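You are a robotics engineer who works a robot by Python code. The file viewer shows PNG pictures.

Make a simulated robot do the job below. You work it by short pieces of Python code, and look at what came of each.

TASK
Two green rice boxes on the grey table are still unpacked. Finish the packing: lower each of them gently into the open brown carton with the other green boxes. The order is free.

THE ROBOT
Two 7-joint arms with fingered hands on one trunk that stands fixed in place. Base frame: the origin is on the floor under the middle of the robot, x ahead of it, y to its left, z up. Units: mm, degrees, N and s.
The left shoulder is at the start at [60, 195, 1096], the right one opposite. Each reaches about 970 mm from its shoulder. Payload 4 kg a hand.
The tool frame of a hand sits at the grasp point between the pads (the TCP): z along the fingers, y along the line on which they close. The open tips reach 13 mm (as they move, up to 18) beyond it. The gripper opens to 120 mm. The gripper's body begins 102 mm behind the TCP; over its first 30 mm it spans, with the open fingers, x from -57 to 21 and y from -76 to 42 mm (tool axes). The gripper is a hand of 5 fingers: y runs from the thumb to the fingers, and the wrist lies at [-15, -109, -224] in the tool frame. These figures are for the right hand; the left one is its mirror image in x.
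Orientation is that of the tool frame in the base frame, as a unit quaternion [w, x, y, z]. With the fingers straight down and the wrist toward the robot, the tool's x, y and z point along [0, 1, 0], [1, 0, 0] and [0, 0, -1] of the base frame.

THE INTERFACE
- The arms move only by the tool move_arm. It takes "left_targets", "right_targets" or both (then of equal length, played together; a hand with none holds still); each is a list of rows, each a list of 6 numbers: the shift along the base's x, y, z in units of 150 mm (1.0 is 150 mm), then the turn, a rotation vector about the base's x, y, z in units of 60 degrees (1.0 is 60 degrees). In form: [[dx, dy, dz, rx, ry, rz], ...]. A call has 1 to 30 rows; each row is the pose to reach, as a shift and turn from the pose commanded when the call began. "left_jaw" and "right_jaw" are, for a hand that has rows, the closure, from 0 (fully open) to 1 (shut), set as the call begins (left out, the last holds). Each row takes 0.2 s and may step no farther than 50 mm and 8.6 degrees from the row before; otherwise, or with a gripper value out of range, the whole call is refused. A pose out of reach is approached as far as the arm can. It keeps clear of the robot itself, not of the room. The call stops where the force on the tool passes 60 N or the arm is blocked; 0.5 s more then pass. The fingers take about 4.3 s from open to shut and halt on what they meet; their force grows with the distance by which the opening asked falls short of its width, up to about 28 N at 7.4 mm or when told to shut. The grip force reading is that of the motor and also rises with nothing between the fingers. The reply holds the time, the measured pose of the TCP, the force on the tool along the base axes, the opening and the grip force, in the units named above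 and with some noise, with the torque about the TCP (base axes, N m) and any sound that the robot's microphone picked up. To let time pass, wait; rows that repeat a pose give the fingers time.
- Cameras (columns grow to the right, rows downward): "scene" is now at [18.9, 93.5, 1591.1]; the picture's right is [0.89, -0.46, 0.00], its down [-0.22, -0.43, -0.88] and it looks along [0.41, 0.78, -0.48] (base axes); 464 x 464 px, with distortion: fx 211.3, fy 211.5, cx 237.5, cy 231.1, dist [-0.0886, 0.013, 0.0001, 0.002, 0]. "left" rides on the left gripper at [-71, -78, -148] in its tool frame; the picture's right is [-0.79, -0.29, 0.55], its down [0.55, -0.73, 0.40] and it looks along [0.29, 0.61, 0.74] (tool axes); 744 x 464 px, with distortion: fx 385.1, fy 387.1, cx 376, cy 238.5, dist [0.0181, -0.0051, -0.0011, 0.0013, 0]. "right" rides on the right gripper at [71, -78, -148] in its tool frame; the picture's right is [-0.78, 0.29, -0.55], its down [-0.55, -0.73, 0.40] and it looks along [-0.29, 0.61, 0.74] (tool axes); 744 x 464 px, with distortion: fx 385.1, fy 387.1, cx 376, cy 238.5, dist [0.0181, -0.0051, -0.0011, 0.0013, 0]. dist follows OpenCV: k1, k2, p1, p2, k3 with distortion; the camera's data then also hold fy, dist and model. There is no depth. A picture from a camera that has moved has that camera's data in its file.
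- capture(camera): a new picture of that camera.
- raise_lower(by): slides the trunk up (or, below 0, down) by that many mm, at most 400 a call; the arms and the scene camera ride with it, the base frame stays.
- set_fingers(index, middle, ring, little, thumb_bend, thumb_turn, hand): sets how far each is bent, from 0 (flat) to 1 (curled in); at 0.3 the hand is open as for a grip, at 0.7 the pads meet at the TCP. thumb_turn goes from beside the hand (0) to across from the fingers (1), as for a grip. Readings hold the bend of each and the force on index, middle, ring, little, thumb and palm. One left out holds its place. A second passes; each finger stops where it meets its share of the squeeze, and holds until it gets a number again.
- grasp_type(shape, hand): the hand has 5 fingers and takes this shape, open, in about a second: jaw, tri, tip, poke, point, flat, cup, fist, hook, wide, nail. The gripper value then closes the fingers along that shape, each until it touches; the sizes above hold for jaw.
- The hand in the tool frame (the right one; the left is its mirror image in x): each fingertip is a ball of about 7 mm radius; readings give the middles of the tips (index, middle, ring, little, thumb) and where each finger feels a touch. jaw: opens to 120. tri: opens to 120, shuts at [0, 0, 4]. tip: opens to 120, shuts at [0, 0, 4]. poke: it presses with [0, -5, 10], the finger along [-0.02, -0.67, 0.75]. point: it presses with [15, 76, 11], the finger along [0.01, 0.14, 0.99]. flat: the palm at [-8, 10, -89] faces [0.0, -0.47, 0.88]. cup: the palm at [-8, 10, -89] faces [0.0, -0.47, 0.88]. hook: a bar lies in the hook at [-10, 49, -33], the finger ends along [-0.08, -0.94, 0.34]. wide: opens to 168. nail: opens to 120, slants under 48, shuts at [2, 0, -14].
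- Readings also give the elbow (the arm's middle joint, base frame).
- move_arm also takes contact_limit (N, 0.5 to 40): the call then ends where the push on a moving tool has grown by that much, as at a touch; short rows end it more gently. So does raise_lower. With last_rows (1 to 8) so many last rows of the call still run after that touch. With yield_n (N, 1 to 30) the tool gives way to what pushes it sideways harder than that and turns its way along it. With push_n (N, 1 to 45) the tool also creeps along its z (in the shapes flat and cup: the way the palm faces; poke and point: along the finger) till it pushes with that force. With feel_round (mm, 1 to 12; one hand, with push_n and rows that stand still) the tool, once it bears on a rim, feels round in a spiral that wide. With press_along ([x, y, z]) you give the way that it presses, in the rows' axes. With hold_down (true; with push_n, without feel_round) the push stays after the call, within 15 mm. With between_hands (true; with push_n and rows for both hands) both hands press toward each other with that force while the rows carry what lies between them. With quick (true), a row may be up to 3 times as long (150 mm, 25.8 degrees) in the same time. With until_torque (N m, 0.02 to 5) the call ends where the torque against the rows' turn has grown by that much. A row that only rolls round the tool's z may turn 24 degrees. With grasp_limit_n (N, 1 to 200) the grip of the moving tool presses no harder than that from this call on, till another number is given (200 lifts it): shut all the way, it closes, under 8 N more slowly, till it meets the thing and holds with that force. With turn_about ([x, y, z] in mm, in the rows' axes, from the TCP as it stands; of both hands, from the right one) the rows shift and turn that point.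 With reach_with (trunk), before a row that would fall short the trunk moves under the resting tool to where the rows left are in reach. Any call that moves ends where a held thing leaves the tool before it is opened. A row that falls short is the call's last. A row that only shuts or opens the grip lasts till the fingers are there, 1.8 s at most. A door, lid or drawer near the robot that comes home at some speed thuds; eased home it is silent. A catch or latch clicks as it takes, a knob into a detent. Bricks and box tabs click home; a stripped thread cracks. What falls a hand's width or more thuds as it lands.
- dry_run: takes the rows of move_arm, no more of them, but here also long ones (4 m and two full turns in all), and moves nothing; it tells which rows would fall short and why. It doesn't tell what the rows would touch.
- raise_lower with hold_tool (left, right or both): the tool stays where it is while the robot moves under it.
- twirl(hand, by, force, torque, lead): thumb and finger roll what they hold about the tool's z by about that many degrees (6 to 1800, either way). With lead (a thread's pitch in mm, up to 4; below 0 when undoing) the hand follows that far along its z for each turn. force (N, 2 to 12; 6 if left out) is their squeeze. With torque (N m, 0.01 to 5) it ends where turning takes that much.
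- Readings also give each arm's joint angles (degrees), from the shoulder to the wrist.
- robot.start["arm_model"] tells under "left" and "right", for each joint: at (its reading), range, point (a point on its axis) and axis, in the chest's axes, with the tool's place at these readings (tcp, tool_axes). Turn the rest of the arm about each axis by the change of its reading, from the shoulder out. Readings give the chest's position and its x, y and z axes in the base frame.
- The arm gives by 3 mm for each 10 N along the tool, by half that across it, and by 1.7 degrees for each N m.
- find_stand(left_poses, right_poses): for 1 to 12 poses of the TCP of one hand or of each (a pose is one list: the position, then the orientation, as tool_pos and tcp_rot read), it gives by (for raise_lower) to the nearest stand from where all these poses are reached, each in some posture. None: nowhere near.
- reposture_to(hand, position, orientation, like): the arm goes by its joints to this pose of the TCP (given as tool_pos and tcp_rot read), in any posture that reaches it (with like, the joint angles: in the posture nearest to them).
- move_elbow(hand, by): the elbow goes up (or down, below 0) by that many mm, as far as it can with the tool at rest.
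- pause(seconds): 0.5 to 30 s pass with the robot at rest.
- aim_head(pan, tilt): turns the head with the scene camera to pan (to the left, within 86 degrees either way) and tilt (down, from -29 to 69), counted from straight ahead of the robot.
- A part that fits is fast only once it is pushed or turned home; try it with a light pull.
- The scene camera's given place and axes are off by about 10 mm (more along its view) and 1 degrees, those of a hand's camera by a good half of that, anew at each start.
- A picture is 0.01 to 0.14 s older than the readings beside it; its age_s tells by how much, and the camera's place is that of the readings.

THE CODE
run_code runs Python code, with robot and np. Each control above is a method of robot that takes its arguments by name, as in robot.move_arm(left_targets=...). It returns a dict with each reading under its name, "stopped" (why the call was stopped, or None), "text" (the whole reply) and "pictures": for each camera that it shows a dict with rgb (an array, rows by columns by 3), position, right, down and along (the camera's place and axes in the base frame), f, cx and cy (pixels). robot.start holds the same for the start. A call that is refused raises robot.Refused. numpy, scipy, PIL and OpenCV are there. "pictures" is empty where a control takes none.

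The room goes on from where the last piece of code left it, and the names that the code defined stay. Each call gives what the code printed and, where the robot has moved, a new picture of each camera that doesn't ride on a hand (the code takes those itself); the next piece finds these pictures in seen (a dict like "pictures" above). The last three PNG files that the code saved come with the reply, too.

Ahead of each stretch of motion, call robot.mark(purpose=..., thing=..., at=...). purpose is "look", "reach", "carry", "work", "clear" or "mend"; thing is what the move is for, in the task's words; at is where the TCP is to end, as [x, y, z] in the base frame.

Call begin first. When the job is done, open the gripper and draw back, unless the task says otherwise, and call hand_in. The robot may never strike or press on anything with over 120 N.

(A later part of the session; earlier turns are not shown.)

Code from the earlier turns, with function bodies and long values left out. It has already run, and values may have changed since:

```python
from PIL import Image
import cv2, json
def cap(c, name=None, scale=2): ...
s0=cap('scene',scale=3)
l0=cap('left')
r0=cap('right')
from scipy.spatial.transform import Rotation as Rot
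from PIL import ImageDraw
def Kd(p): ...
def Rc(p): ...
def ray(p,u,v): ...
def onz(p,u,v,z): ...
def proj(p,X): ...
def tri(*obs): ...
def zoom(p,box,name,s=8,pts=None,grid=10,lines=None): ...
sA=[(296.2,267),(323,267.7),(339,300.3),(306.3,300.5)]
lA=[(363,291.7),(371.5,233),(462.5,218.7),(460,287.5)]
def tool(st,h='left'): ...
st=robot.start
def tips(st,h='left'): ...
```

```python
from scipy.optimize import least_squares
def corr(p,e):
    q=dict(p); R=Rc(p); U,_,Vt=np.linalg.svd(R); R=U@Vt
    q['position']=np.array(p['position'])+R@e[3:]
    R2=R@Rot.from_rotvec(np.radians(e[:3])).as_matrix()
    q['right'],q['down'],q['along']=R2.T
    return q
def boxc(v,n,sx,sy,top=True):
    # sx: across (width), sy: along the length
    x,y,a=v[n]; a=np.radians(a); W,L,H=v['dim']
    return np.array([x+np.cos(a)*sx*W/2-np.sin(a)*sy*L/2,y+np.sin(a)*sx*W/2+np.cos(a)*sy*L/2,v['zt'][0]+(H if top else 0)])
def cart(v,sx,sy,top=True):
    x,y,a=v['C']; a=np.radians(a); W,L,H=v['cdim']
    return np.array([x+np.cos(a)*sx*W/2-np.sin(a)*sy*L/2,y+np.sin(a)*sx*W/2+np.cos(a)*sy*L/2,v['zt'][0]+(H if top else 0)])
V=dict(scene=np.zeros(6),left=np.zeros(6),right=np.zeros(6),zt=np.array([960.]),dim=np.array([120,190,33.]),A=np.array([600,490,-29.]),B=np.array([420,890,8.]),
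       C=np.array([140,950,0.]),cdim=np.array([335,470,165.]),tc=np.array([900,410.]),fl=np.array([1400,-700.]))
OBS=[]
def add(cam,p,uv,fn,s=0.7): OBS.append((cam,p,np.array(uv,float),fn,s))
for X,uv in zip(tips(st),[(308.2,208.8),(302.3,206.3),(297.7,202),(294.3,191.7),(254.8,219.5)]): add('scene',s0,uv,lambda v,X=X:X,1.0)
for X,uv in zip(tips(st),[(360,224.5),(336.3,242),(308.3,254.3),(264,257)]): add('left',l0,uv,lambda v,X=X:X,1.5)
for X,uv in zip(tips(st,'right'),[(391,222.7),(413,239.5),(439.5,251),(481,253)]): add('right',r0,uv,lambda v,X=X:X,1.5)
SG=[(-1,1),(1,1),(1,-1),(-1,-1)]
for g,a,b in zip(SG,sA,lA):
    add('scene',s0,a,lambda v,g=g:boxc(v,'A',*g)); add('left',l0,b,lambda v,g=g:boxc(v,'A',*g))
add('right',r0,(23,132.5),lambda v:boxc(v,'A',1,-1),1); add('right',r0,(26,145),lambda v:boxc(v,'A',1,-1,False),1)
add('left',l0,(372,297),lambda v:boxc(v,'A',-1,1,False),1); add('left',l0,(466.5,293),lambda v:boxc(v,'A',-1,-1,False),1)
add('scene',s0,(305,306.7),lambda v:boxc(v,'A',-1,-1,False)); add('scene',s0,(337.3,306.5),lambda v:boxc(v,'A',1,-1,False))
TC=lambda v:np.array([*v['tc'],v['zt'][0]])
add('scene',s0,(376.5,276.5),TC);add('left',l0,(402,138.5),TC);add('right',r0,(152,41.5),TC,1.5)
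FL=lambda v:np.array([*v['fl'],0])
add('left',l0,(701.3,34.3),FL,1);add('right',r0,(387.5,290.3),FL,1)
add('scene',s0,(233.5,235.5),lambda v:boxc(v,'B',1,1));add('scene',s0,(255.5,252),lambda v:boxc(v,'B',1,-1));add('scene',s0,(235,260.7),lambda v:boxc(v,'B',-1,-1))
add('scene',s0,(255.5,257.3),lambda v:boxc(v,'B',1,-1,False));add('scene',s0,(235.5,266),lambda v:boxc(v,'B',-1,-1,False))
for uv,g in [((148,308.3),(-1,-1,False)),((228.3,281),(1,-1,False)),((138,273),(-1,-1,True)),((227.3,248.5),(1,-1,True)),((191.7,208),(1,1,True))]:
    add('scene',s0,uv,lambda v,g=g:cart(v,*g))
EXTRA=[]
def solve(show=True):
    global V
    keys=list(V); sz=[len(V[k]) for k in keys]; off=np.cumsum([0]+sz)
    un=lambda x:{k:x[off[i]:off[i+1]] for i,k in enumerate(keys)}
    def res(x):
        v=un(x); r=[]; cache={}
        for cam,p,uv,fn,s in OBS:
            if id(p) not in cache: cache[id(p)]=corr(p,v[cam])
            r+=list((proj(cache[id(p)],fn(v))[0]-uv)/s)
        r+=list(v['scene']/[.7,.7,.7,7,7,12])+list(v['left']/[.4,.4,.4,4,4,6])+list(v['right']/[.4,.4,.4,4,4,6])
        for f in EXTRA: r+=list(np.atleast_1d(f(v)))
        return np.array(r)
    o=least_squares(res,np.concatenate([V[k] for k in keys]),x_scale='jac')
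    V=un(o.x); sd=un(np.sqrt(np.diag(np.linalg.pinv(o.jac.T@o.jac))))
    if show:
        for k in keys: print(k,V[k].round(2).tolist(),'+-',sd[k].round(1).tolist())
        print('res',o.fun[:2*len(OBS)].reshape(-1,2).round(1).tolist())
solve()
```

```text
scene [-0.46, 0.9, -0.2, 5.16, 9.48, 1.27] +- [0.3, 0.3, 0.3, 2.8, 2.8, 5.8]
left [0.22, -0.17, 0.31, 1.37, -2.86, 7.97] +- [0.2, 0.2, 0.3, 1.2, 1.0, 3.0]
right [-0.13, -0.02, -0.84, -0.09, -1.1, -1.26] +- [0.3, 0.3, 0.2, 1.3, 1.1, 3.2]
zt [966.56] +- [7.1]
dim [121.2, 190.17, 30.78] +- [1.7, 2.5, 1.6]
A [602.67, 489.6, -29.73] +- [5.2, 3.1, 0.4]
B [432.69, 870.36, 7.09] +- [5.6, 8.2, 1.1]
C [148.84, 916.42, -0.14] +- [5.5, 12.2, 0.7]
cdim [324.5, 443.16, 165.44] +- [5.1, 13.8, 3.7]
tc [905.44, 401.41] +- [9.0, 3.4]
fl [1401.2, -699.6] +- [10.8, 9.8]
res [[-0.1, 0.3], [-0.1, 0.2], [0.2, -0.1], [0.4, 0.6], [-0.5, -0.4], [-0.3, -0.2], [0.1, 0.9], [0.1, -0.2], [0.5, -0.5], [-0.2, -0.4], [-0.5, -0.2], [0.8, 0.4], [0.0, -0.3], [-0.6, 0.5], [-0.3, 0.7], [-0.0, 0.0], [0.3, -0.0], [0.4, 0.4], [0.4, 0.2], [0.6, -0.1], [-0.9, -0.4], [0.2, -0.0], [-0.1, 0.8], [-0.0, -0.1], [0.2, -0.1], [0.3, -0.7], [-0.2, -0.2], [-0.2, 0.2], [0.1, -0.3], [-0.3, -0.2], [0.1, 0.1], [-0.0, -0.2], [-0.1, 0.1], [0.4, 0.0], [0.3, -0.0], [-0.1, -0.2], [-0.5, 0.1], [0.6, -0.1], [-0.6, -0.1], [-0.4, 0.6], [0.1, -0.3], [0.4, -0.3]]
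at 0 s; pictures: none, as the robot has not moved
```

```python
S=corr(s0,V['scene']); zt=V['zt'][0]; H=V['dim'][2]
for n in (2,3,4):
    P=np.array([onz(S,*q,zt+4+n*H) for q in [(145.7,233),(169.5,227.3),(178.3,244.7),(151.3,252),(170.5,227),(192,222),(204.7,237.7),(179.5,244.3)]])
    print(n,P)
for n in (1,2,3):
    print(n,np.array([onz(S,*q,zt+4+n*H) for q in [(154,258.7),(181.5,251.3),(183,251),(207,244.5)]]))
print([cart(V,*g) for g in SG])
print(onz(S,138,248,zt+4))
imgs=[robot.capture(camera='scene')['pictures']['scene']['rgb'].astype(float) for i in range(8)]
sm=dict(s0); sm['rgb']=np.mean(imgs,0).astype(np.uint8)
zoom(sm,(125,205,235,285),'a.png',s=12)
zoom(sm,(120,195,270,315),'b.png',s=8,lines=[proj(S,[cart(V,*g,t) for g in SG+SG[:1]]) for t in (True,False)]+[proj(S,[boxc(V,'B',*g,t) for g in SG+SG[:1]]) for t in (True,False)])
```

```text
2 [[  51.7 1156.2 1032.1]
 [ 180.1 1161.7 1032.1]
 [ 178.5  964.  1032.1]
 [  51.3  959.8 1032.1]
 [ 185.9 1162.7 1032.1]
 [ 311.6 1166.8 1032.1]
 [ 314.7  967.2 1032.1]
 [ 184.6  964.8 1032.1]]
3 [[  50.1 1096.5 1062.9]
 [ 171.3 1101.6 1062.9]
 [ 169.7  915.  1062.9]
 [  49.6  911.1 1062.9]
 [ 176.7 1102.6 1062.9]
 [ 295.3 1106.5 1062.9]
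 [ 298.3  918.  1062.9]
 [ 175.5  915.8 1062.9]]
4 [[  48.4 1036.7 1093.7]
 [ 162.4 1041.6 1093.7]
 [ 161.   865.9 1093.7]
 [  48.   862.3 1093.7]
 [ 167.6 1042.4 1093.7]
 [ 279.1 1046.1 1093.7]
 [ 281.9  868.8 1093.7]
 [ 166.4  866.7 1093.7]]
1 [[  55.7  947.  1001.3]
 [ 186.   947.9 1001.3]
 [ 193.2  947.1 1001.3]
 [ 317.8  948.2 1001.3]]
2 [[  53.9  901.5 1032.1]
 [ 177.3  902.4 1032.1]
 [ 184.1  901.6 1032.1]
 [ 302.1  902.7 1032.1]]
3 [[  52.1  856.  1062.9]
 [ 168.6  856.8 1062.9]
 [ 175.   856.1 1062.9]
 [ 286.4  857.1 1062.9]]
[array([ -12.9, 1138.4, 1132. ]), array([ 311.6, 1137.6, 1132. ]), array([ 310.6,  694.5, 1132. ]), array([ -13.9,  695.2, 1132. ])]
[  -3.5 1127.5  970.6]
at 0 s; pictures: a.png, b.png
```

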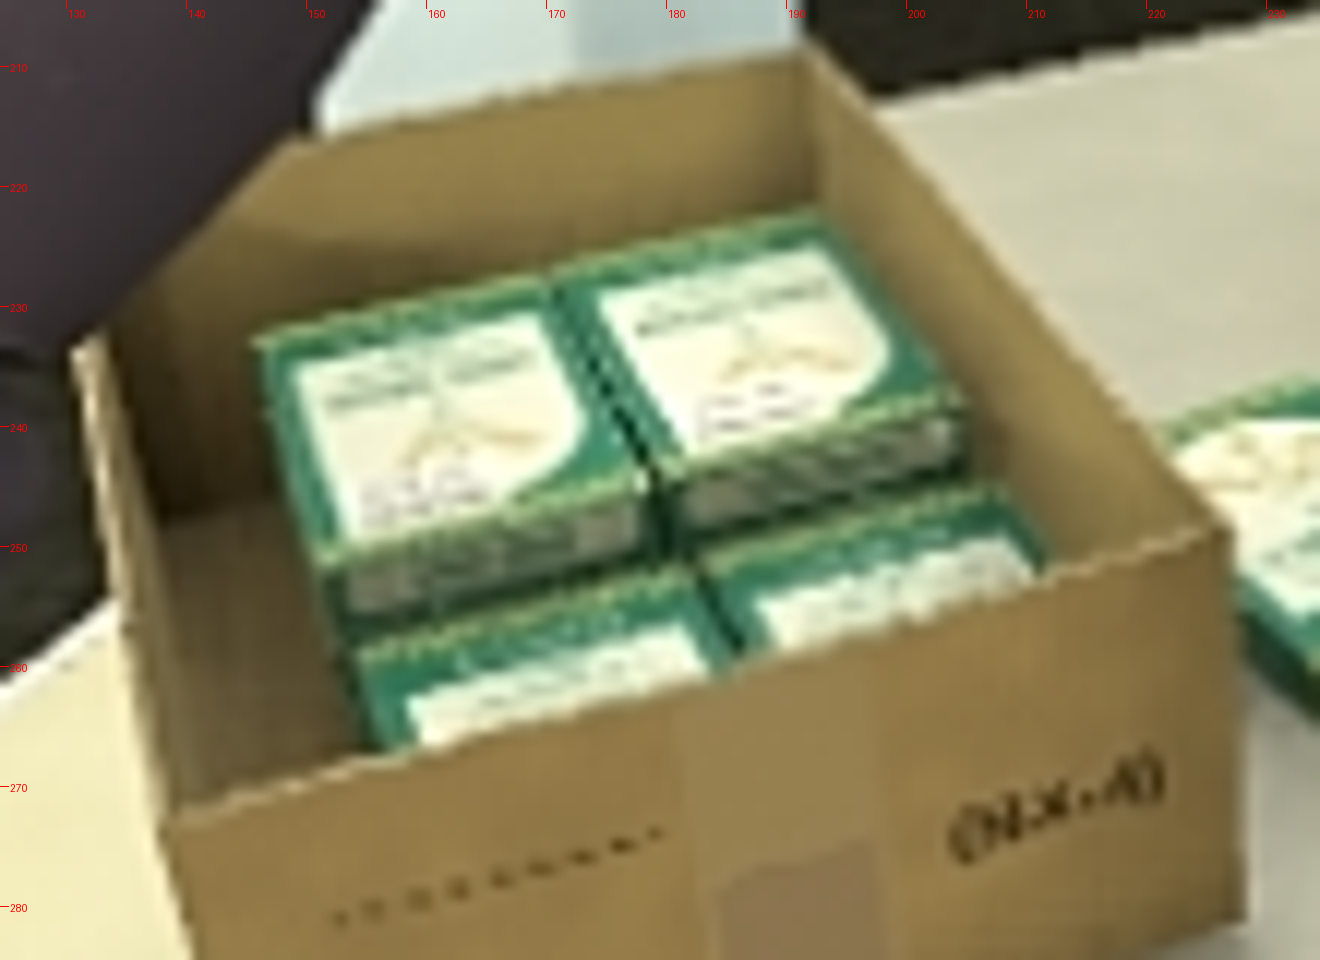

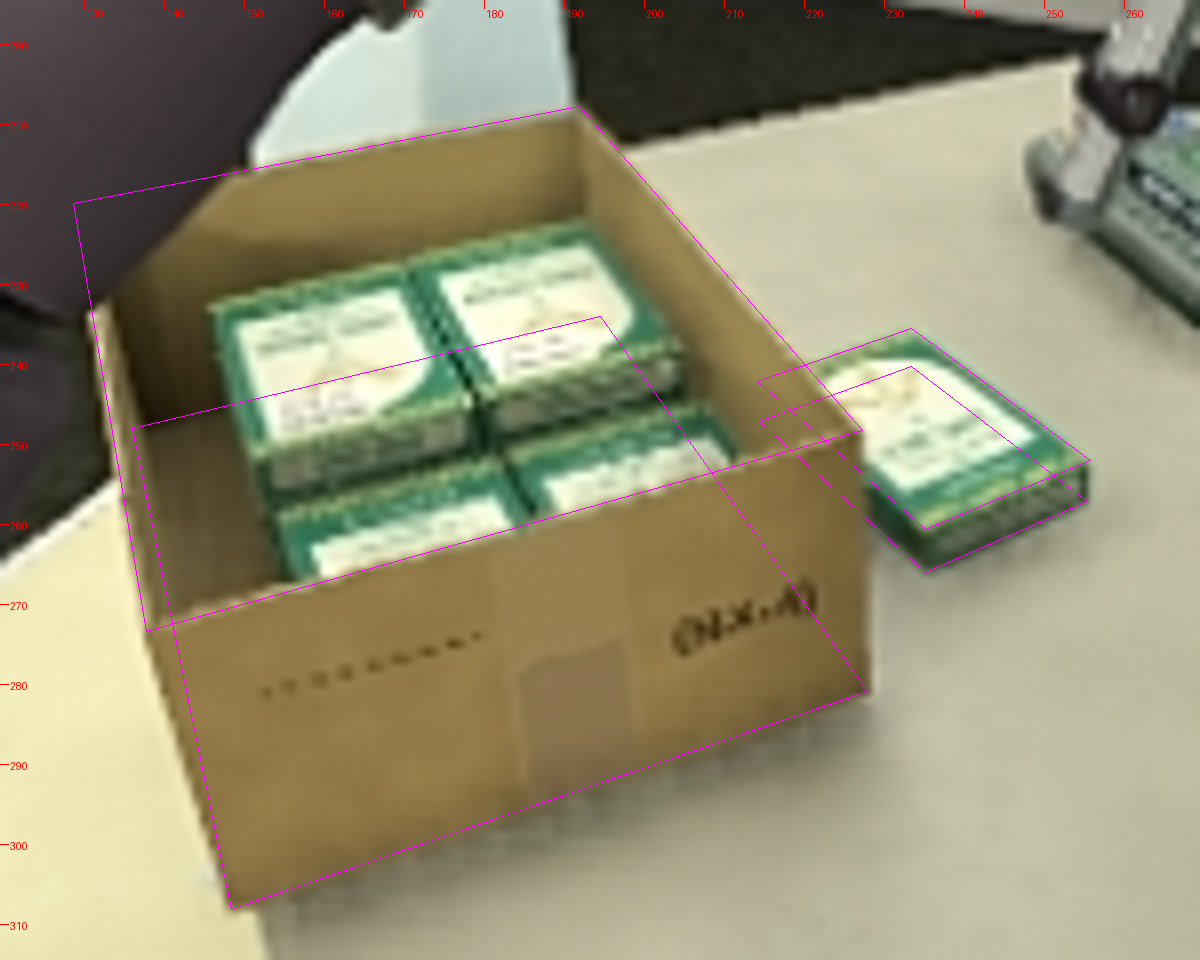

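```python
AM=robot.start['arm_model']['left']
def fk(q,chest=None):
    pts=np.array(AM['point'],float);ax=np.array(AM['axis'],float);tcp=np.array(AM['tcp'],float);T=np.array(AM['tool_axes'],float)
    for i in range(7):
        R=Rot.from_rotvec(ax[i]/np.linalg.norm(ax[i])*np.radians(q[i]-AM['at'][i]));o=pts[i].copy()
        pts[i+1:]=o+R.apply(pts[i+1:]-o) if i<6 else pts[i+1:]
        if i<6: ax[i+1:]=R.apply(ax[i+1:])
        tcp=o+R.apply(tcp-o);T=R.apply(T)
    c=np.array(chest if chest is not None else st['chest position'])
    return pts+c,ax,tcp+c,T
pts,ax,_,_=fk(st['left_joint angles'])
print(pts, np.linalg.norm(pts[3]-pts[1]),np.linalg.norm(pts[5]-pts[3]))
def dline(p,uv,a,d):
    o,w=ray(p,*uv); n=np.cross(w,d); n/=np.linalg.norm(n)
    t=np.linalg.lstsq(np.c_[w,-d],a-o,rcond=None)[0]
    return round(float(abs((a-o)@n)),1), round(float(t[1]),1)
print('forearm radius, distance from the wrist')
for uv in [(190,545),(330,395),(500,255),(610,175),(690,115),(780,82),(390,700),(480,605),(560,530),(650,460),(720,390)]:
    print(uv,dline(S,np.array(uv)/3,pts[5],ax[4]))
print('hand root')
for uv in [(855,245),(810,310),(720,400),(745,435),(790,470),(865,385),(860,340)]:
    print(uv,dline(S,np.array(uv)/3,pts[5],-ax[6]))
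R0=Rot.from_matrix(np.array([[0,1,0],[1,0,0],[0,0,-1.]]).T)
def ori(yaw,lean=0,roll=0):
    # lean: wrist toward -y (about the closing axis); roll: finger side up
    return Rot.from_euler('z',yaw,degrees=True)*Rot.from_euler('y',-roll,degrees=True)*Rot.from_euler('x',lean,degrees=True)*R0
def pose(p,R):
    q=R.as_quat(); return [*map(float,p),float(q[3]),*map(float,q[:3])]
for nm,p,y in (('A',[603,490,985],-29.7),('B',[433,870,985],7),('slotR',[211,805,1050],0),('slotL',[97,805,1050],0)):
    for lean in (0,8,15):
        R=ori(y,lean); w=np.array(p)+R.apply([15,-109,-224])
        print(nm,lean,w,np.linalg.norm(w-pts[1]).round(),robot.find_stand(left_poses=[pose(p,R)])['text'])
```

```text
[[  60.4  137.6  939.4]
 [  60.3  194.4 1095.5]
 [   9.   219.3 1184.5]
 [ -78.1  281.7 1409.8]
 [  -6.4  306.6 1501.7]
 [ 184.   405.6 1628.2]
 [ 226.2  405.7 1572.2]] 354.3590827385478 362.9769153139689
forearm radius, distance from the wrist
(190, 545) (38.4, 252.0)
(330, 395) (44.5, 176.0)
(500, 255) (44.9, 86.6)
(610, 175) (44.0, 23.3)
(690, 115) (44.8, -28.6)
(780, 82) (34.5, -87.2)
(390, 700) (54.4, 247.8)
(480, 605) (52.8, 192.8)
(560, 530) (53.6, 144.4)
(650, 460) (58.6, 90.8)
(720, 390) (57.1, 39.9)
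hand root
(855, 245) (64.4, 38.1)
(810, 310) (33.1, 55.4)
(720, 400) (29.4, 69.5)
(745, 435) (27.7, 94.6)
(790, 470) (15.7, 129.3)
(865, 385) (42.6, 105.6)
(860, 340) (49.4, 81.5)
A 0 [ 515.8  557.  1209. ] 593.0 by: 0.0
A 8 [ 500.2  529.8 1208.9] 565.0 by: 0.0
A 15 [ 486.8  506.2 1205.2] 540.0 by: 0.0
B 0 [ 323.   871.6 1209. ] 735.0 by: None
B 8 [ 326.8  840.5 1208.9] 708.0 by: None
B 15 [ 330.1  813.6 1205.2] 684.0 by: 0.0
slotR 0 [ 102.  820. 1274.] 652.0 by: 0.0
slotR 8 [ 102.   788.7 1273.9] 622.0 by: 0.0
slotR 15 [ 102.   761.5 1270.2] 595.0 by: 0.0
slotL 0 [ -12.  820. 1274.] 655.0 by: 0.0
slotL 8 [ -12.   788.7 1273.9] 625.0 by: 0.0
slotL 15 [ -12.   761.5 1270.2] 598.0 by: 0.0
at 0 s; pictures: scene
```

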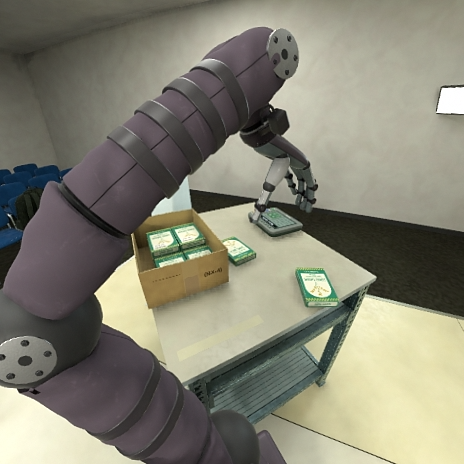

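```python
from scipy.spatial.transform import Slerp
from scipy.ndimage import gaussian_filter1d
def show(r):
    print('t',r['time'],'stopped',r['stopped'])
    for k in r:
        if (k.startswith('left_') or k in('chest position',) or 'sound' in k): print('  ',k,r[k])
    known=tuple(r.keys())
    for line in r['text'].split('\n'):
        if not line.startswith(known): print('  >>',line)
def rows_for(wps,step=40,ang=6.5,blend=25,ease=True,base=None):
    p0,Ra=base or tool(st)
    P=np.array([p0]+[w[0] for w in wps],float); Rs=[Ra]+[w[1] for w in wps]
    RV=np.array([(R*Ra.inv()).as_rotvec(degrees=True) for R in Rs])
    X=np.c_[P-p0,RV]
    seg=np.maximum(np.linalg.norm(np.diff(P,axis=0),axis=1),np.linalg.norm(np.diff(RV,axis=0),axis=1)*step/ang)+1e-6
    s=np.r_[0,np.cumsum(seg)]; N=max(int(s[-1]),20); ss=np.linspace(0,s[-1],N)
    D=np.array([np.interp(ss,s,X[:,j]) for j in range(6)]).T
    if len(wps)>1 and blend:
        E=np.vstack([2*D[0]-D[:0:-1],D,2*D[-1]-D[-2::-1]])
        D=gaussian_filter1d(E,blend*N/s[-1]/2,axis=0)[N-1:2*N-1]
    n=int(np.ceil(s[-1]/step))
    w=np.ones(n) if not ease else np.r_[.35,.7,np.ones(max(n-2,0)),.7,.35]
    u=np.cumsum(w)/w.sum()*s[-1]
    D=np.array([np.interp(u,ss,D[:,j]) for j in range(6)]).T
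    return (D/[150,150,150,60,60,60]).tolist()
def go(wps,step=40,ang=6.5,blend=25,ease=True,hold=0,**kw):
    global st
    rows=rows_for(wps,step,ang,blend,ease); rows+= [rows[-1]]*hold
    st=robot.move_arm(left_targets=rows,**kw); show(st); return st
RA=ori(V['A'][2]); pA=np.array([*V['A'][:2],zt+18])
wp=[(pA+[-25,-8,190],ori(V['A'][2]*.95)),(pA+[0,0,105],RA)]
print(robot.dry_run(left_targets=rows_for(wp+[(pA,RA)]))['text'])
robot.mark(purpose='reach',thing='green rice box near the table edge',at=pA.round().tolist())
st=robot.grasp_type(shape='wide',hand='left'); show(st)
go(wp,left_jaw=0.08)
l1=cap('left'); st1=st
s1=cap('scene',scale=2)
```

```text
every row is in reach
left fingertips at the last pose, as now bent (base frame): [[657.0, 450.0, 979.0], [665.0, 465.0, 979.0], [675.0, 479.0, 984.0], [683.0, 492.0, 1002.0], [544.0, 522.0, 982.0]]
t 0.9 stopped None
   left_tool_pos [293.2, 392.1, 1407.4]
   left_tcp_rot [0.0, 0.707, 0.707, -0.001]
   left_ft_force [-0.6, 0.8, 0.2]
   left_ft_torque [-0.04, 0.01, -0.01]
   left_finger_gap 166.8
   left_grasp_force 0.0
   left_shape wide
   left_bend [0.18, 0.19, 0.17, 0.1, 0.0, 1.0]
   left_finger forces [0.0, 0.0, 0.1, 0.0, 0.0, 0.0]
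   left_fingertips [[-6.0, 89.8, -11.0], [11.0, 89.9, -12.2], [27.8, 90.6, -15.8], [45.3, 87.7, -31.5], [-0.3, -90.1, -14.2]]
   left_joint angles [7.8, -29.4, 9.4, 84.5, -12.5, 86.8, -8.4]
   left_elbow [-79.6, 285.3, 1410.2]
   chest position [0.7, 0.6, 1099.1]
t 4.8 stopped None
   left_tool_pos [602.7, 490.1, 1089.5]
   left_tcp_rot [0.0, 0.864, 0.504, -0.001]
   left_ft_force [0.6, -0.2, -0.4]
   left_ft_torque [-0.03, -0.02, -0.01]
   left_finger_gap 154.0
   left_grasp_force 0.0
   left_shape wide
   left_bend [0.21, 0.22, 0.2, 0.13, 0.05, 1.0]
   left_finger forces [0.0, 0.1, 0.0, 0.0, 0.1, 0.0]
   left_fingertips [[-6.0, 85.5, -6.8], [11.3, 83.6, -6.1], [27.7, 85.4, -11.2], [45.6, 84.5, -27.4], [-0.2, -84.4, -10.0]]
   left_joint angles [15.0, 23.3, -12.9, 67.8, 21.0, 61.8, -66.3]
   left_elbow [225.1, 350.1, 1365.6]
   chest position [1.2, 1.2, 1099.1]
at 5 s; pictures: scene, left.png, scene.png
```

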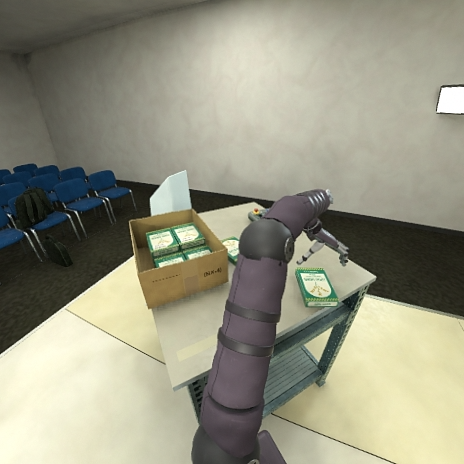

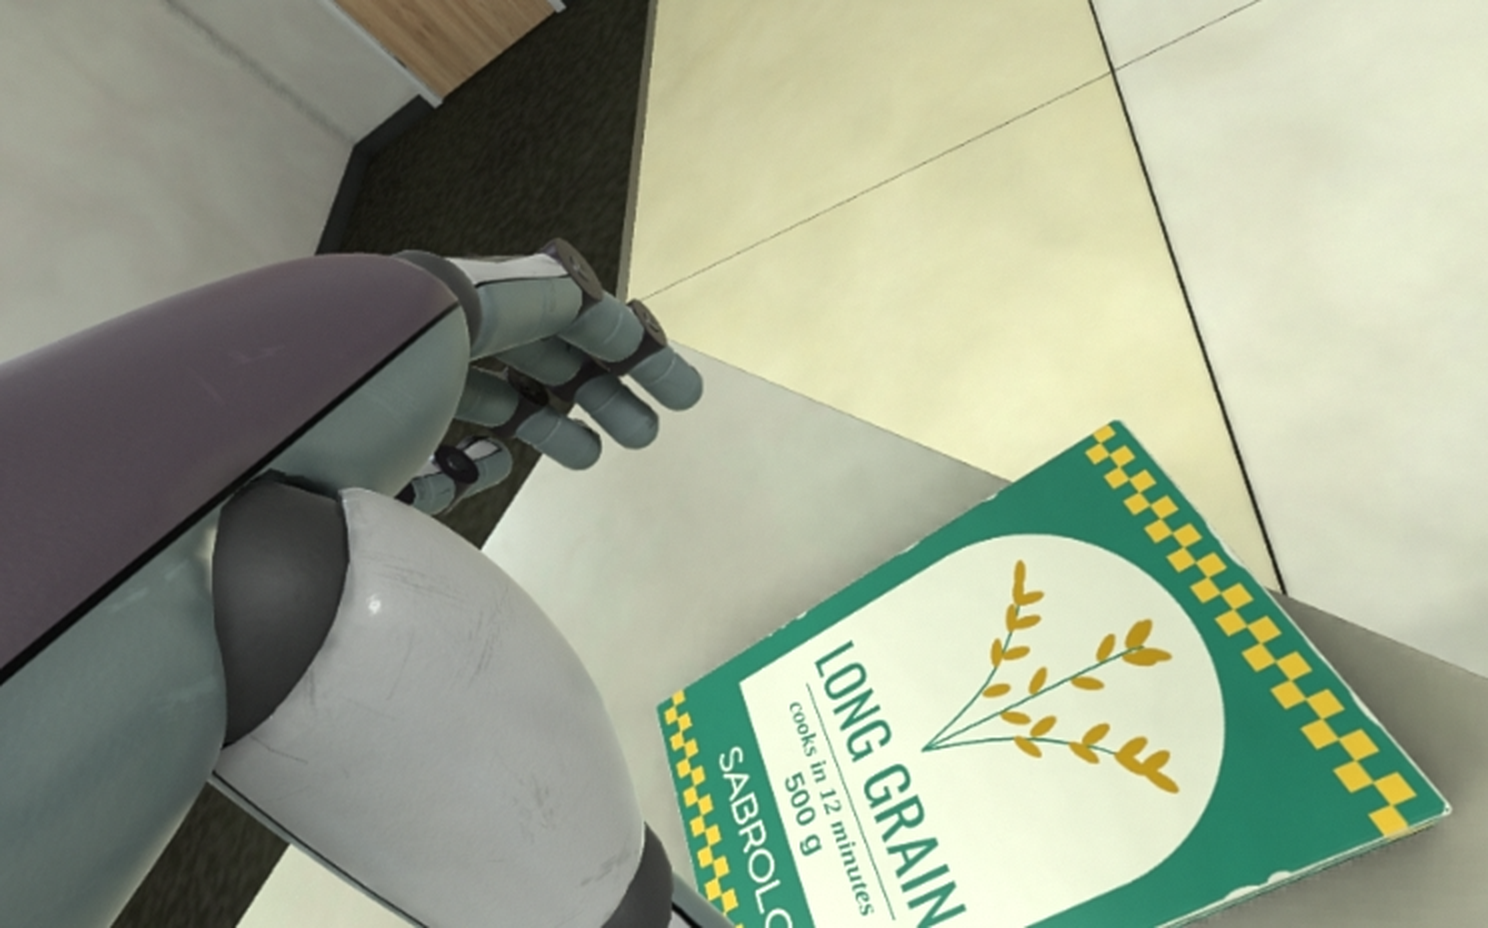

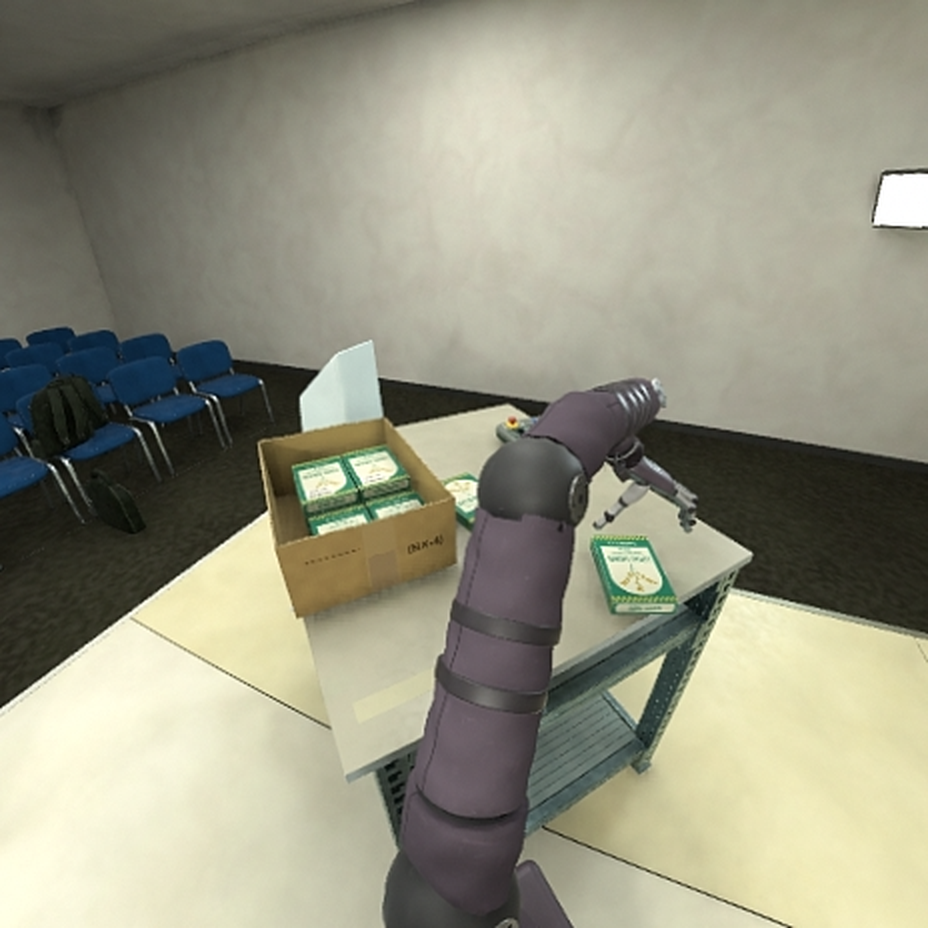

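```python
def h2(u,v): return (u/2-.25,v/2-.25)
L1=corr(l1,V['left'])
print(proj(L1,[boxc(V,'A',*g) for g in SG])*2, proj(L1,FL(V))*2, proj(L1,tips(st1))*2)
for uv,g in [((657,706),(1,1)),((1117,419),(1,-1)),((1452,809),(-1,-1))]:
    add('left',l1,h2(*uv),lambda v,g=g:boxc(v,'A',*g),1)
add('left',l1,h2(1113,70),FL,1)
# printed features
for nm,a,b in (('f1',(386.3,235.5),(740,683)),('f2',(407.5,257.3),(922,749))):
    V[nm]=onz(L1,*h2(*b),zt+31)[:2]
    fn=lambda v,nm=nm:np.array([*v[nm],v['zt'][0]+v['dim'][2]])
    add('left',l0,a,fn,.7);add('left',l1,h2(*b),fn,1)
solve()
S=corr(s1,V['scene'])
zoom(s1,(285,215,365,315),'a.png',s=10,pts=proj(S,tips(st1)),lines=[proj(S,[boxc(V,'A',*g,t) for g in SG+SG[:1]]) for t in (True,False)])
zoom(s1,(120,195,240,315),'b.png',s=9,pts=proj(S,[cart(V,*g) for g in SG]))
```

```text
[[ 736.4 1080.1]
 [ 649.9  699.8]
 [1094.2  419.5]
 [1406.7  797.5]] [[1110.4   73.5]] [[ 670.4  382.5]
 [ 627.9  424.1]
 [ 572.8  444.6]
 [ 485.   458.4]
 [ 900.1 1187.6]]
scene [-0.42, 0.67, -0.07, 7.14, 9.39, 2.34] +- [0.3, 0.3, 0.3, 2.5, 2.6, 5.1]
left [-0.09, 0.07, 0.3, 0.24, -4.0, 9.44] +- [0.1, 0.1, 0.3, 0.9, 0.7, 2.6]
right [-0.3, -0.27, -1.05, 0.35, -1.64, -4.6] +- [0.2, 0.2, 0.2, 1.1, 0.9, 2.2]
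zt [972.34] +- [2.8]
dim [119.01, 187.49, 30.62] +- [0.9, 1.3, 1.5]
A [595.05, 487.6, -29.59] +- [2.1, 0.8, 0.3]
B [427.37, 864.91, 7.1] +- [4.7, 4.8, 1.1]
C [146.84, 912.32, -0.16] +- [5.2, 9.9, 0.7]
cdim [321.59, 441.71, 163.83] +- [3.7, 13.1, 3.0]
tc [892.5, 400.71] +- [3.6, 1.6]
fl [1390.86, -696.28] +- [6.8, 5.2]
f1 [666.63, 513.1] +- [2.4, 0.9]
f2 [598.76, 492.58] +- [2.2, 0.9]
res [[0.1, 0.2], [-0.0, 0.1], [0.4, -0.1], [0.5, 0.5], [-0.6, -0.3], [-0.1, -0.3], [0.2, 0.9], [0.1, -0.2], [0.3, -0.4], [0.3, -0.3], [-0.2, -0.2], [0.7, 0.3], [-0.4, -0.3], [-0.5, 0.6], [-0.4, 0.8], [-0.1, 0.0], [-0.1, 0.1], [0.3, 0.3], [0.4, 0.5], [0.7, -0.1], [-0.5, -0.2], [-0.0, -0.0], [-0.2, 0.7], [-0.0, -0.0], [0.4, 0.0], [0.4, -0.6], [-0.4, -0.3], [-0.3, 0.3], [-0.1, -0.6], [-0.6, 0.1], [0.2, -0.2], [0.3, 0.0], [0.0, 0.2], [0.2, 0.0], [0.3, -0.1], [-0.2, -0.1], [-0.4, 0.0], [0.7, -0.1], [-0.5, -0.1], [-0.4, 0.7], [-0.1, -0.4], [0.4, -0.4], [0.2, -0.2], [-0.1, -0.5], [-0.2, 0.1], [-0.0, 0.5], [0.2, -0.1], [-0.0, 0.1], [0.1, -0.3], [-0.0, 0.1]]
at 5 s; pictures: a.png, b.png
```

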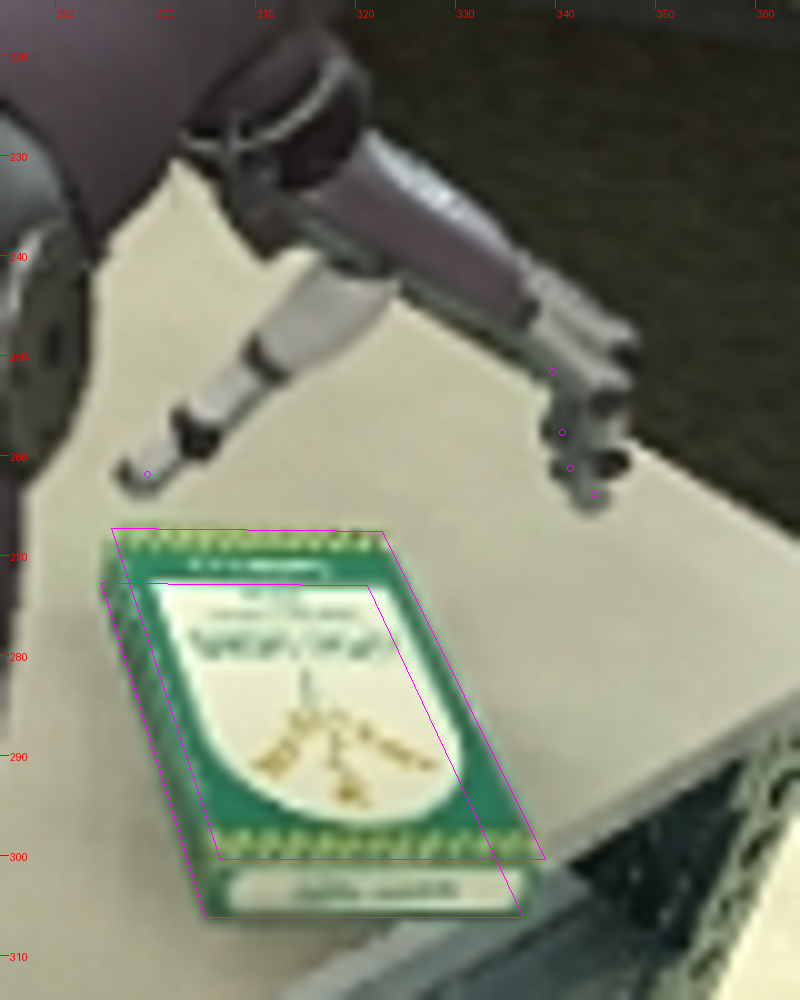

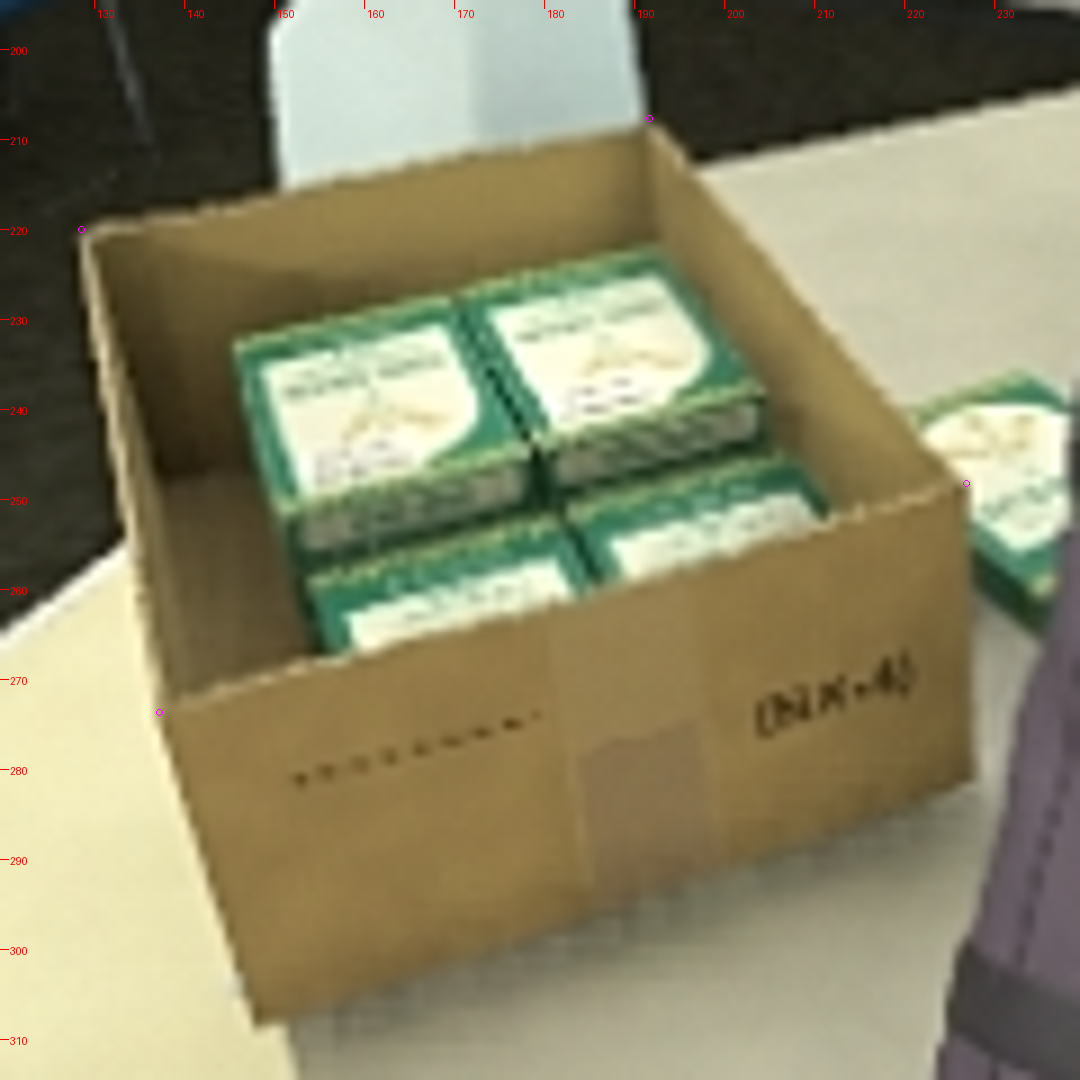

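```python
add('scene',s1,(343.3,263.8),lambda v,X=tips(st1)[0]:X,.8); add('scene',s1,(298.8,262.3),lambda v,X=tips(st1)[4]:X,.8)
for X,uv in zip(tips(st1),[(679,386),(635,425),(578,447)]): add('left',l1,h2(*uv),lambda v,X=X:X,1.5)
for uv,g in [((147.8,308.8),(-1,-1,False)),((227.8,281),(1,-1,False)),((137.3,273.2),(-1,-1,True)),((227,248.7),(1,-1,True)),((191.7,208),(1,1,True)),((128.3,220.3),(-1,1,True))]:
    add('scene',s1,uv,lambda v,g=g:cart(v,*g))
solve()
st0=robot.start
def intool(X,s): p,R=tool(s); return R.inv().apply(np.array(X)-p)
S0=corr(s0,V['scene']);L0=corr(l0,V['left'])
for a,b in (((268.5,186.5),(675,862)),((259.8,206.5),(825,955))):
    X,e=tri((S0,*a),(L0,*h2(*b))); print(intool(X,st0),e)
for a,b in (((313,187),(306,172)),((311,200.5),(338,198))):
    X,e=tri((S0,*a),(L0,*b)); print('index',intool(X,st0),e)
def onplane_tool(p,uv,s,x):
    o,w=ray(p,*uv); o2=intool(o,s); w2=tool(s)[1].inv().apply(w); return o2+w2*(x-o2[0])/w2[0]
for x in (0,-5,-10): print(onplane_tool(S0,(253,218.5),st0,x))
zoom(sm,(240,175,290,230),'a.png',s=16,pts=proj(S0,tips(st0)))
s1m=dict(s1); s1m['rgb']=np.mean([robot.capture(camera='scene')['pictures']['scene']['rgb'].astype(float) for i in range(6)],0).astype(np.uint8)
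zoom(s1m,(290,230,355,275),'b.png',s=16)
```

```text
scene [-0.33, 0.74, -0.1, 6.58, 10.19, 2.35] +- [0.3, 0.3, 0.3, 2.4, 2.5, 4.9]
left [-0.1, 0.08, 0.2, -0.46, -4.37, 8.67] +- [0.1, 0.1, 0.3, 0.7, 0.6, 2.2]
right [-0.24, -0.21, -1.02, 0.06, -1.46, -5.08] +- [0.2, 0.2, 0.2, 1.0, 0.9, 2.2]
zt [973.25] +- [2.4]
dim [119.09, 187.48, 30.67] +- [0.8, 1.3, 1.5]
A [595.02, 487.49, -29.51] +- [1.8, 0.8, 0.3]
B [428.11, 864.63, 7.08] +- [4.4, 4.6, 1.1]
C [147.15, 910.06, -0.11] +- [4.6, 7.9, 0.5]
cdim [321.35, 439.23, 163.83] +- [3.0, 8.8, 2.2]
tc [892.97, 400.85] +- [3.2, 1.5]
fl [1393.94, -698.25] +- [6.7, 4.9]
f1 [666.56, 513.13] +- [2.1, 0.9]
f2 [598.72, 492.53] +- [1.9, 0.8]
res [[0.0, 0.2], [-0.1, 0.1], [0.3, -0.1], [0.4, 0.5], [-0.6, -0.3], [0.8, 0.2], [1.0, 1.2], [1.0, 0.1], [1.3, -0.2], [0.3, -0.3], [-0.2, -0.2], [0.7, 0.3], [-0.5, -0.3], [-0.7, 0.6], [-0.4, 0.8], [-0.3, 0.0], [-0.1, 0.1], [0.2, 0.2], [0.5, 0.5], [0.6, -0.1], [-0.5, -0.2], [-0.0, -0.1], [-0.2, 0.7], [-0.0, -0.0], [0.5, 0.1], [0.3, -0.6], [-0.4, -0.3], [-0.5, 0.2], [0.0, -0.7], [-0.7, 0.1], [0.3, -0.0], [0.4, 0.0], [0.0, 0.3], [0.3, 0.0], [0.3, -0.1], [-0.2, -0.1], [-0.4, 0.0], [0.6, 0.1], [-0.5, 0.0], [-0.5, 0.7], [-0.0, -0.4], [0.5, -0.1], [0.1, -0.3], [-0.1, -0.5], [-0.2, 0.1], [-0.1, 0.6], [0.2, -0.1], [-0.0, 0.1], [0.1, -0.3], [0.0, 0.1], [0.6, 0.4], [0.4, -0.3], [-1.7, -0.8], [-1.3, 0.1], [-0.8, -0.4], [0.3, -0.4], [-0.2, 0.0], [-0.2, 0.6], [-0.1, -0.6], [0.0, -0.2], [0.2, -0.2]]
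[ -6.6 -44.1 -60. ] [1.4, 1.4]
[ -1.1 -55.4 -21. ] [2.3, 2.3]
index [-12.3  63.4 -46.9] [0.3, 0.3]
index [ -7.3  71.6 -15.1] [1.4, 1.4]
[  0.  -71.3   0. ]
[ -5.  -74.6  -2.8]
[-10.  -77.9  -5.7]
at 5 s; pictures: a.png, b.png
```

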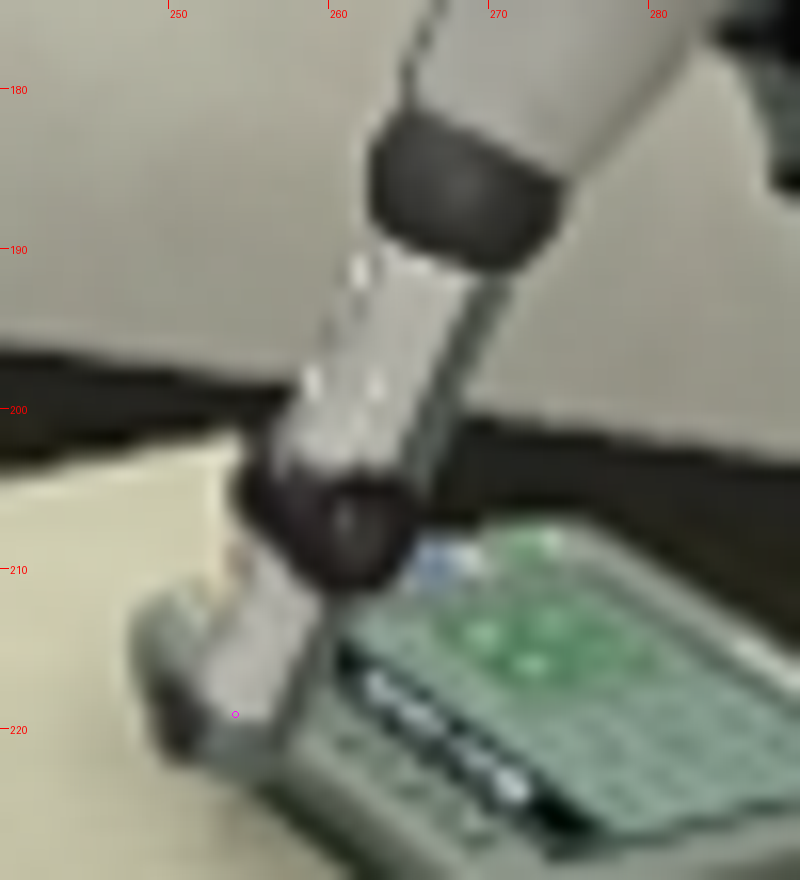

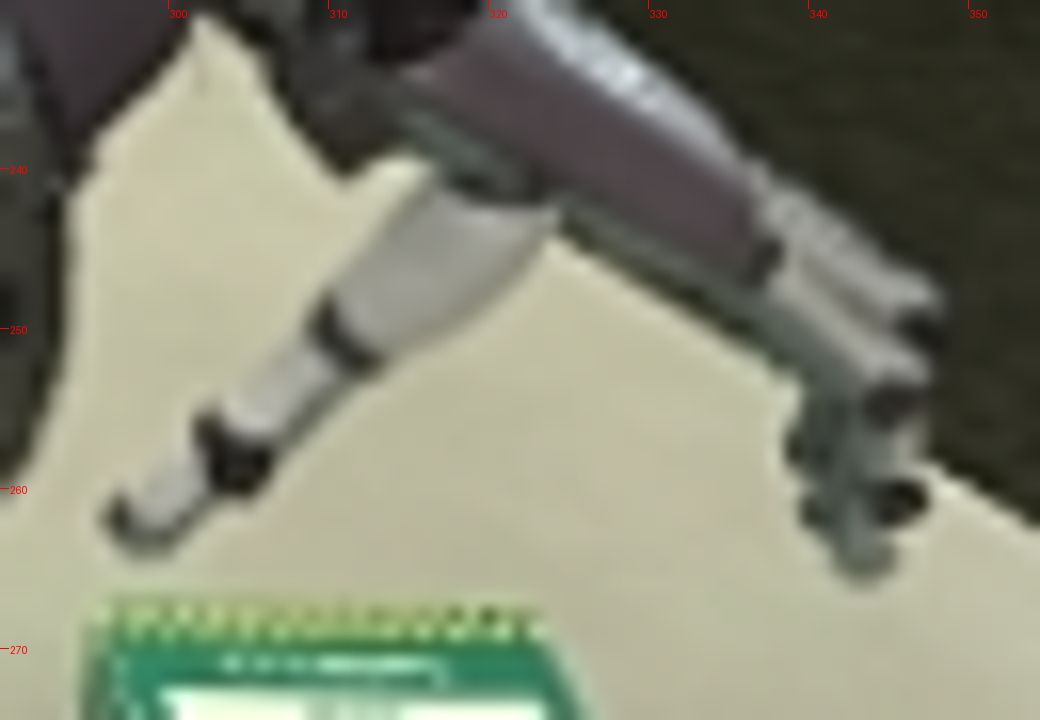

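```python
zt=V['zt'][0]
RA=ori(V['A'][2]); pA=np.array([*V['A'][:2],zt+14])+RA.apply([-5,-5,0])
robot.mark(purpose='reach',thing='green rice box near the table edge',at=pA.round().tolist())
go([(pA,RA)],step=25)
l2=cap('left','a.png'); st2=st
if st['stopped'] is None and np.linalg.norm(st['left_ft_force'])<3:
    st=robot.move_arm(left_targets=[[0]*6],left_jaw=0.33); show(st)
    l3=cap('left','b.png'); st3=st
```

```text
t 6.7 stopped None
   left_tool_pos [587.7, 485.1, 985.2]
   left_tcp_rot [0.001, 0.864, 0.504, -0.001]
   left_ft_force [-0.6, 0.4, 0.2]
   left_ft_torque [-0.01, 0.05, -0.02]
   left_finger_gap 154.0
   left_grasp_force 0.1
   left_shape wide
   left_bend [0.21, 0.22, 0.2, 0.13, 0.05, 1.0]
   left_finger forces [0.0, 0.0, 0.1, 0.0, 0.1, 0.0]
   left_fingertips [[-6.0, 85.5, -6.8], [11.3, 83.6, -6.1], [27.7, 85.4, -11.2], [45.6, 84.5, -27.4], [-0.2, -84.4, -10.0]]
   left_joint angles [19.3, 25.4, -11.5, 79.9, 26.2, 49.6, -76.4]
   left_elbow [230.9, 364.4, 1354.1]
   chest position [1.2, 1.2, 1099.1]
t 8.3 stopped None
   left_tool_pos [586.3, 484.8, 988.3]
   left_tcp_rot [-0.005, 0.866, 0.499, -0.002]
   left_ft_force [-2.3, -0.1, 7.7]
   left_mean force [-0.14, -0.02, 3.2]
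   left_ft_torque [0.18, 0.34, -0.2]
   left_finger_gap 145.9
   left_grasp_force 28.1
   left_shape wide
   left_bend [0.29, 0.29, 0.29, 0.31, 0.0, 0.96]
   left_finger forces [13.1, 7.2, 3.3, 2.6, 28.0, 0.0]
   left_fingertips [[-6.0, 68.4, 4.1], [11.7, 69.0, 4.8], [27.3, 69.4, -1.1], [43.4, 67.2, -17.2], [-0.5, -71.3, -2.4]]
   left_touch [[-6.1, 64.5, 3.7], [10.2, 63.4, 3.9], [27.9, 64.0, -0.9], [43.5, 63.8, -14.0], [-1.5, -55.7, -13.2]]
   left_joint angles [19.0, 25.5, -11.7, 79.3, 25.4, 50.3, -76.1]
   left_elbow [230.9, 364.4, 1354.1]
   chest position [0.3, 2.5, 1100.2]
at 8 s; pictures: scene, a.png, b.png
```

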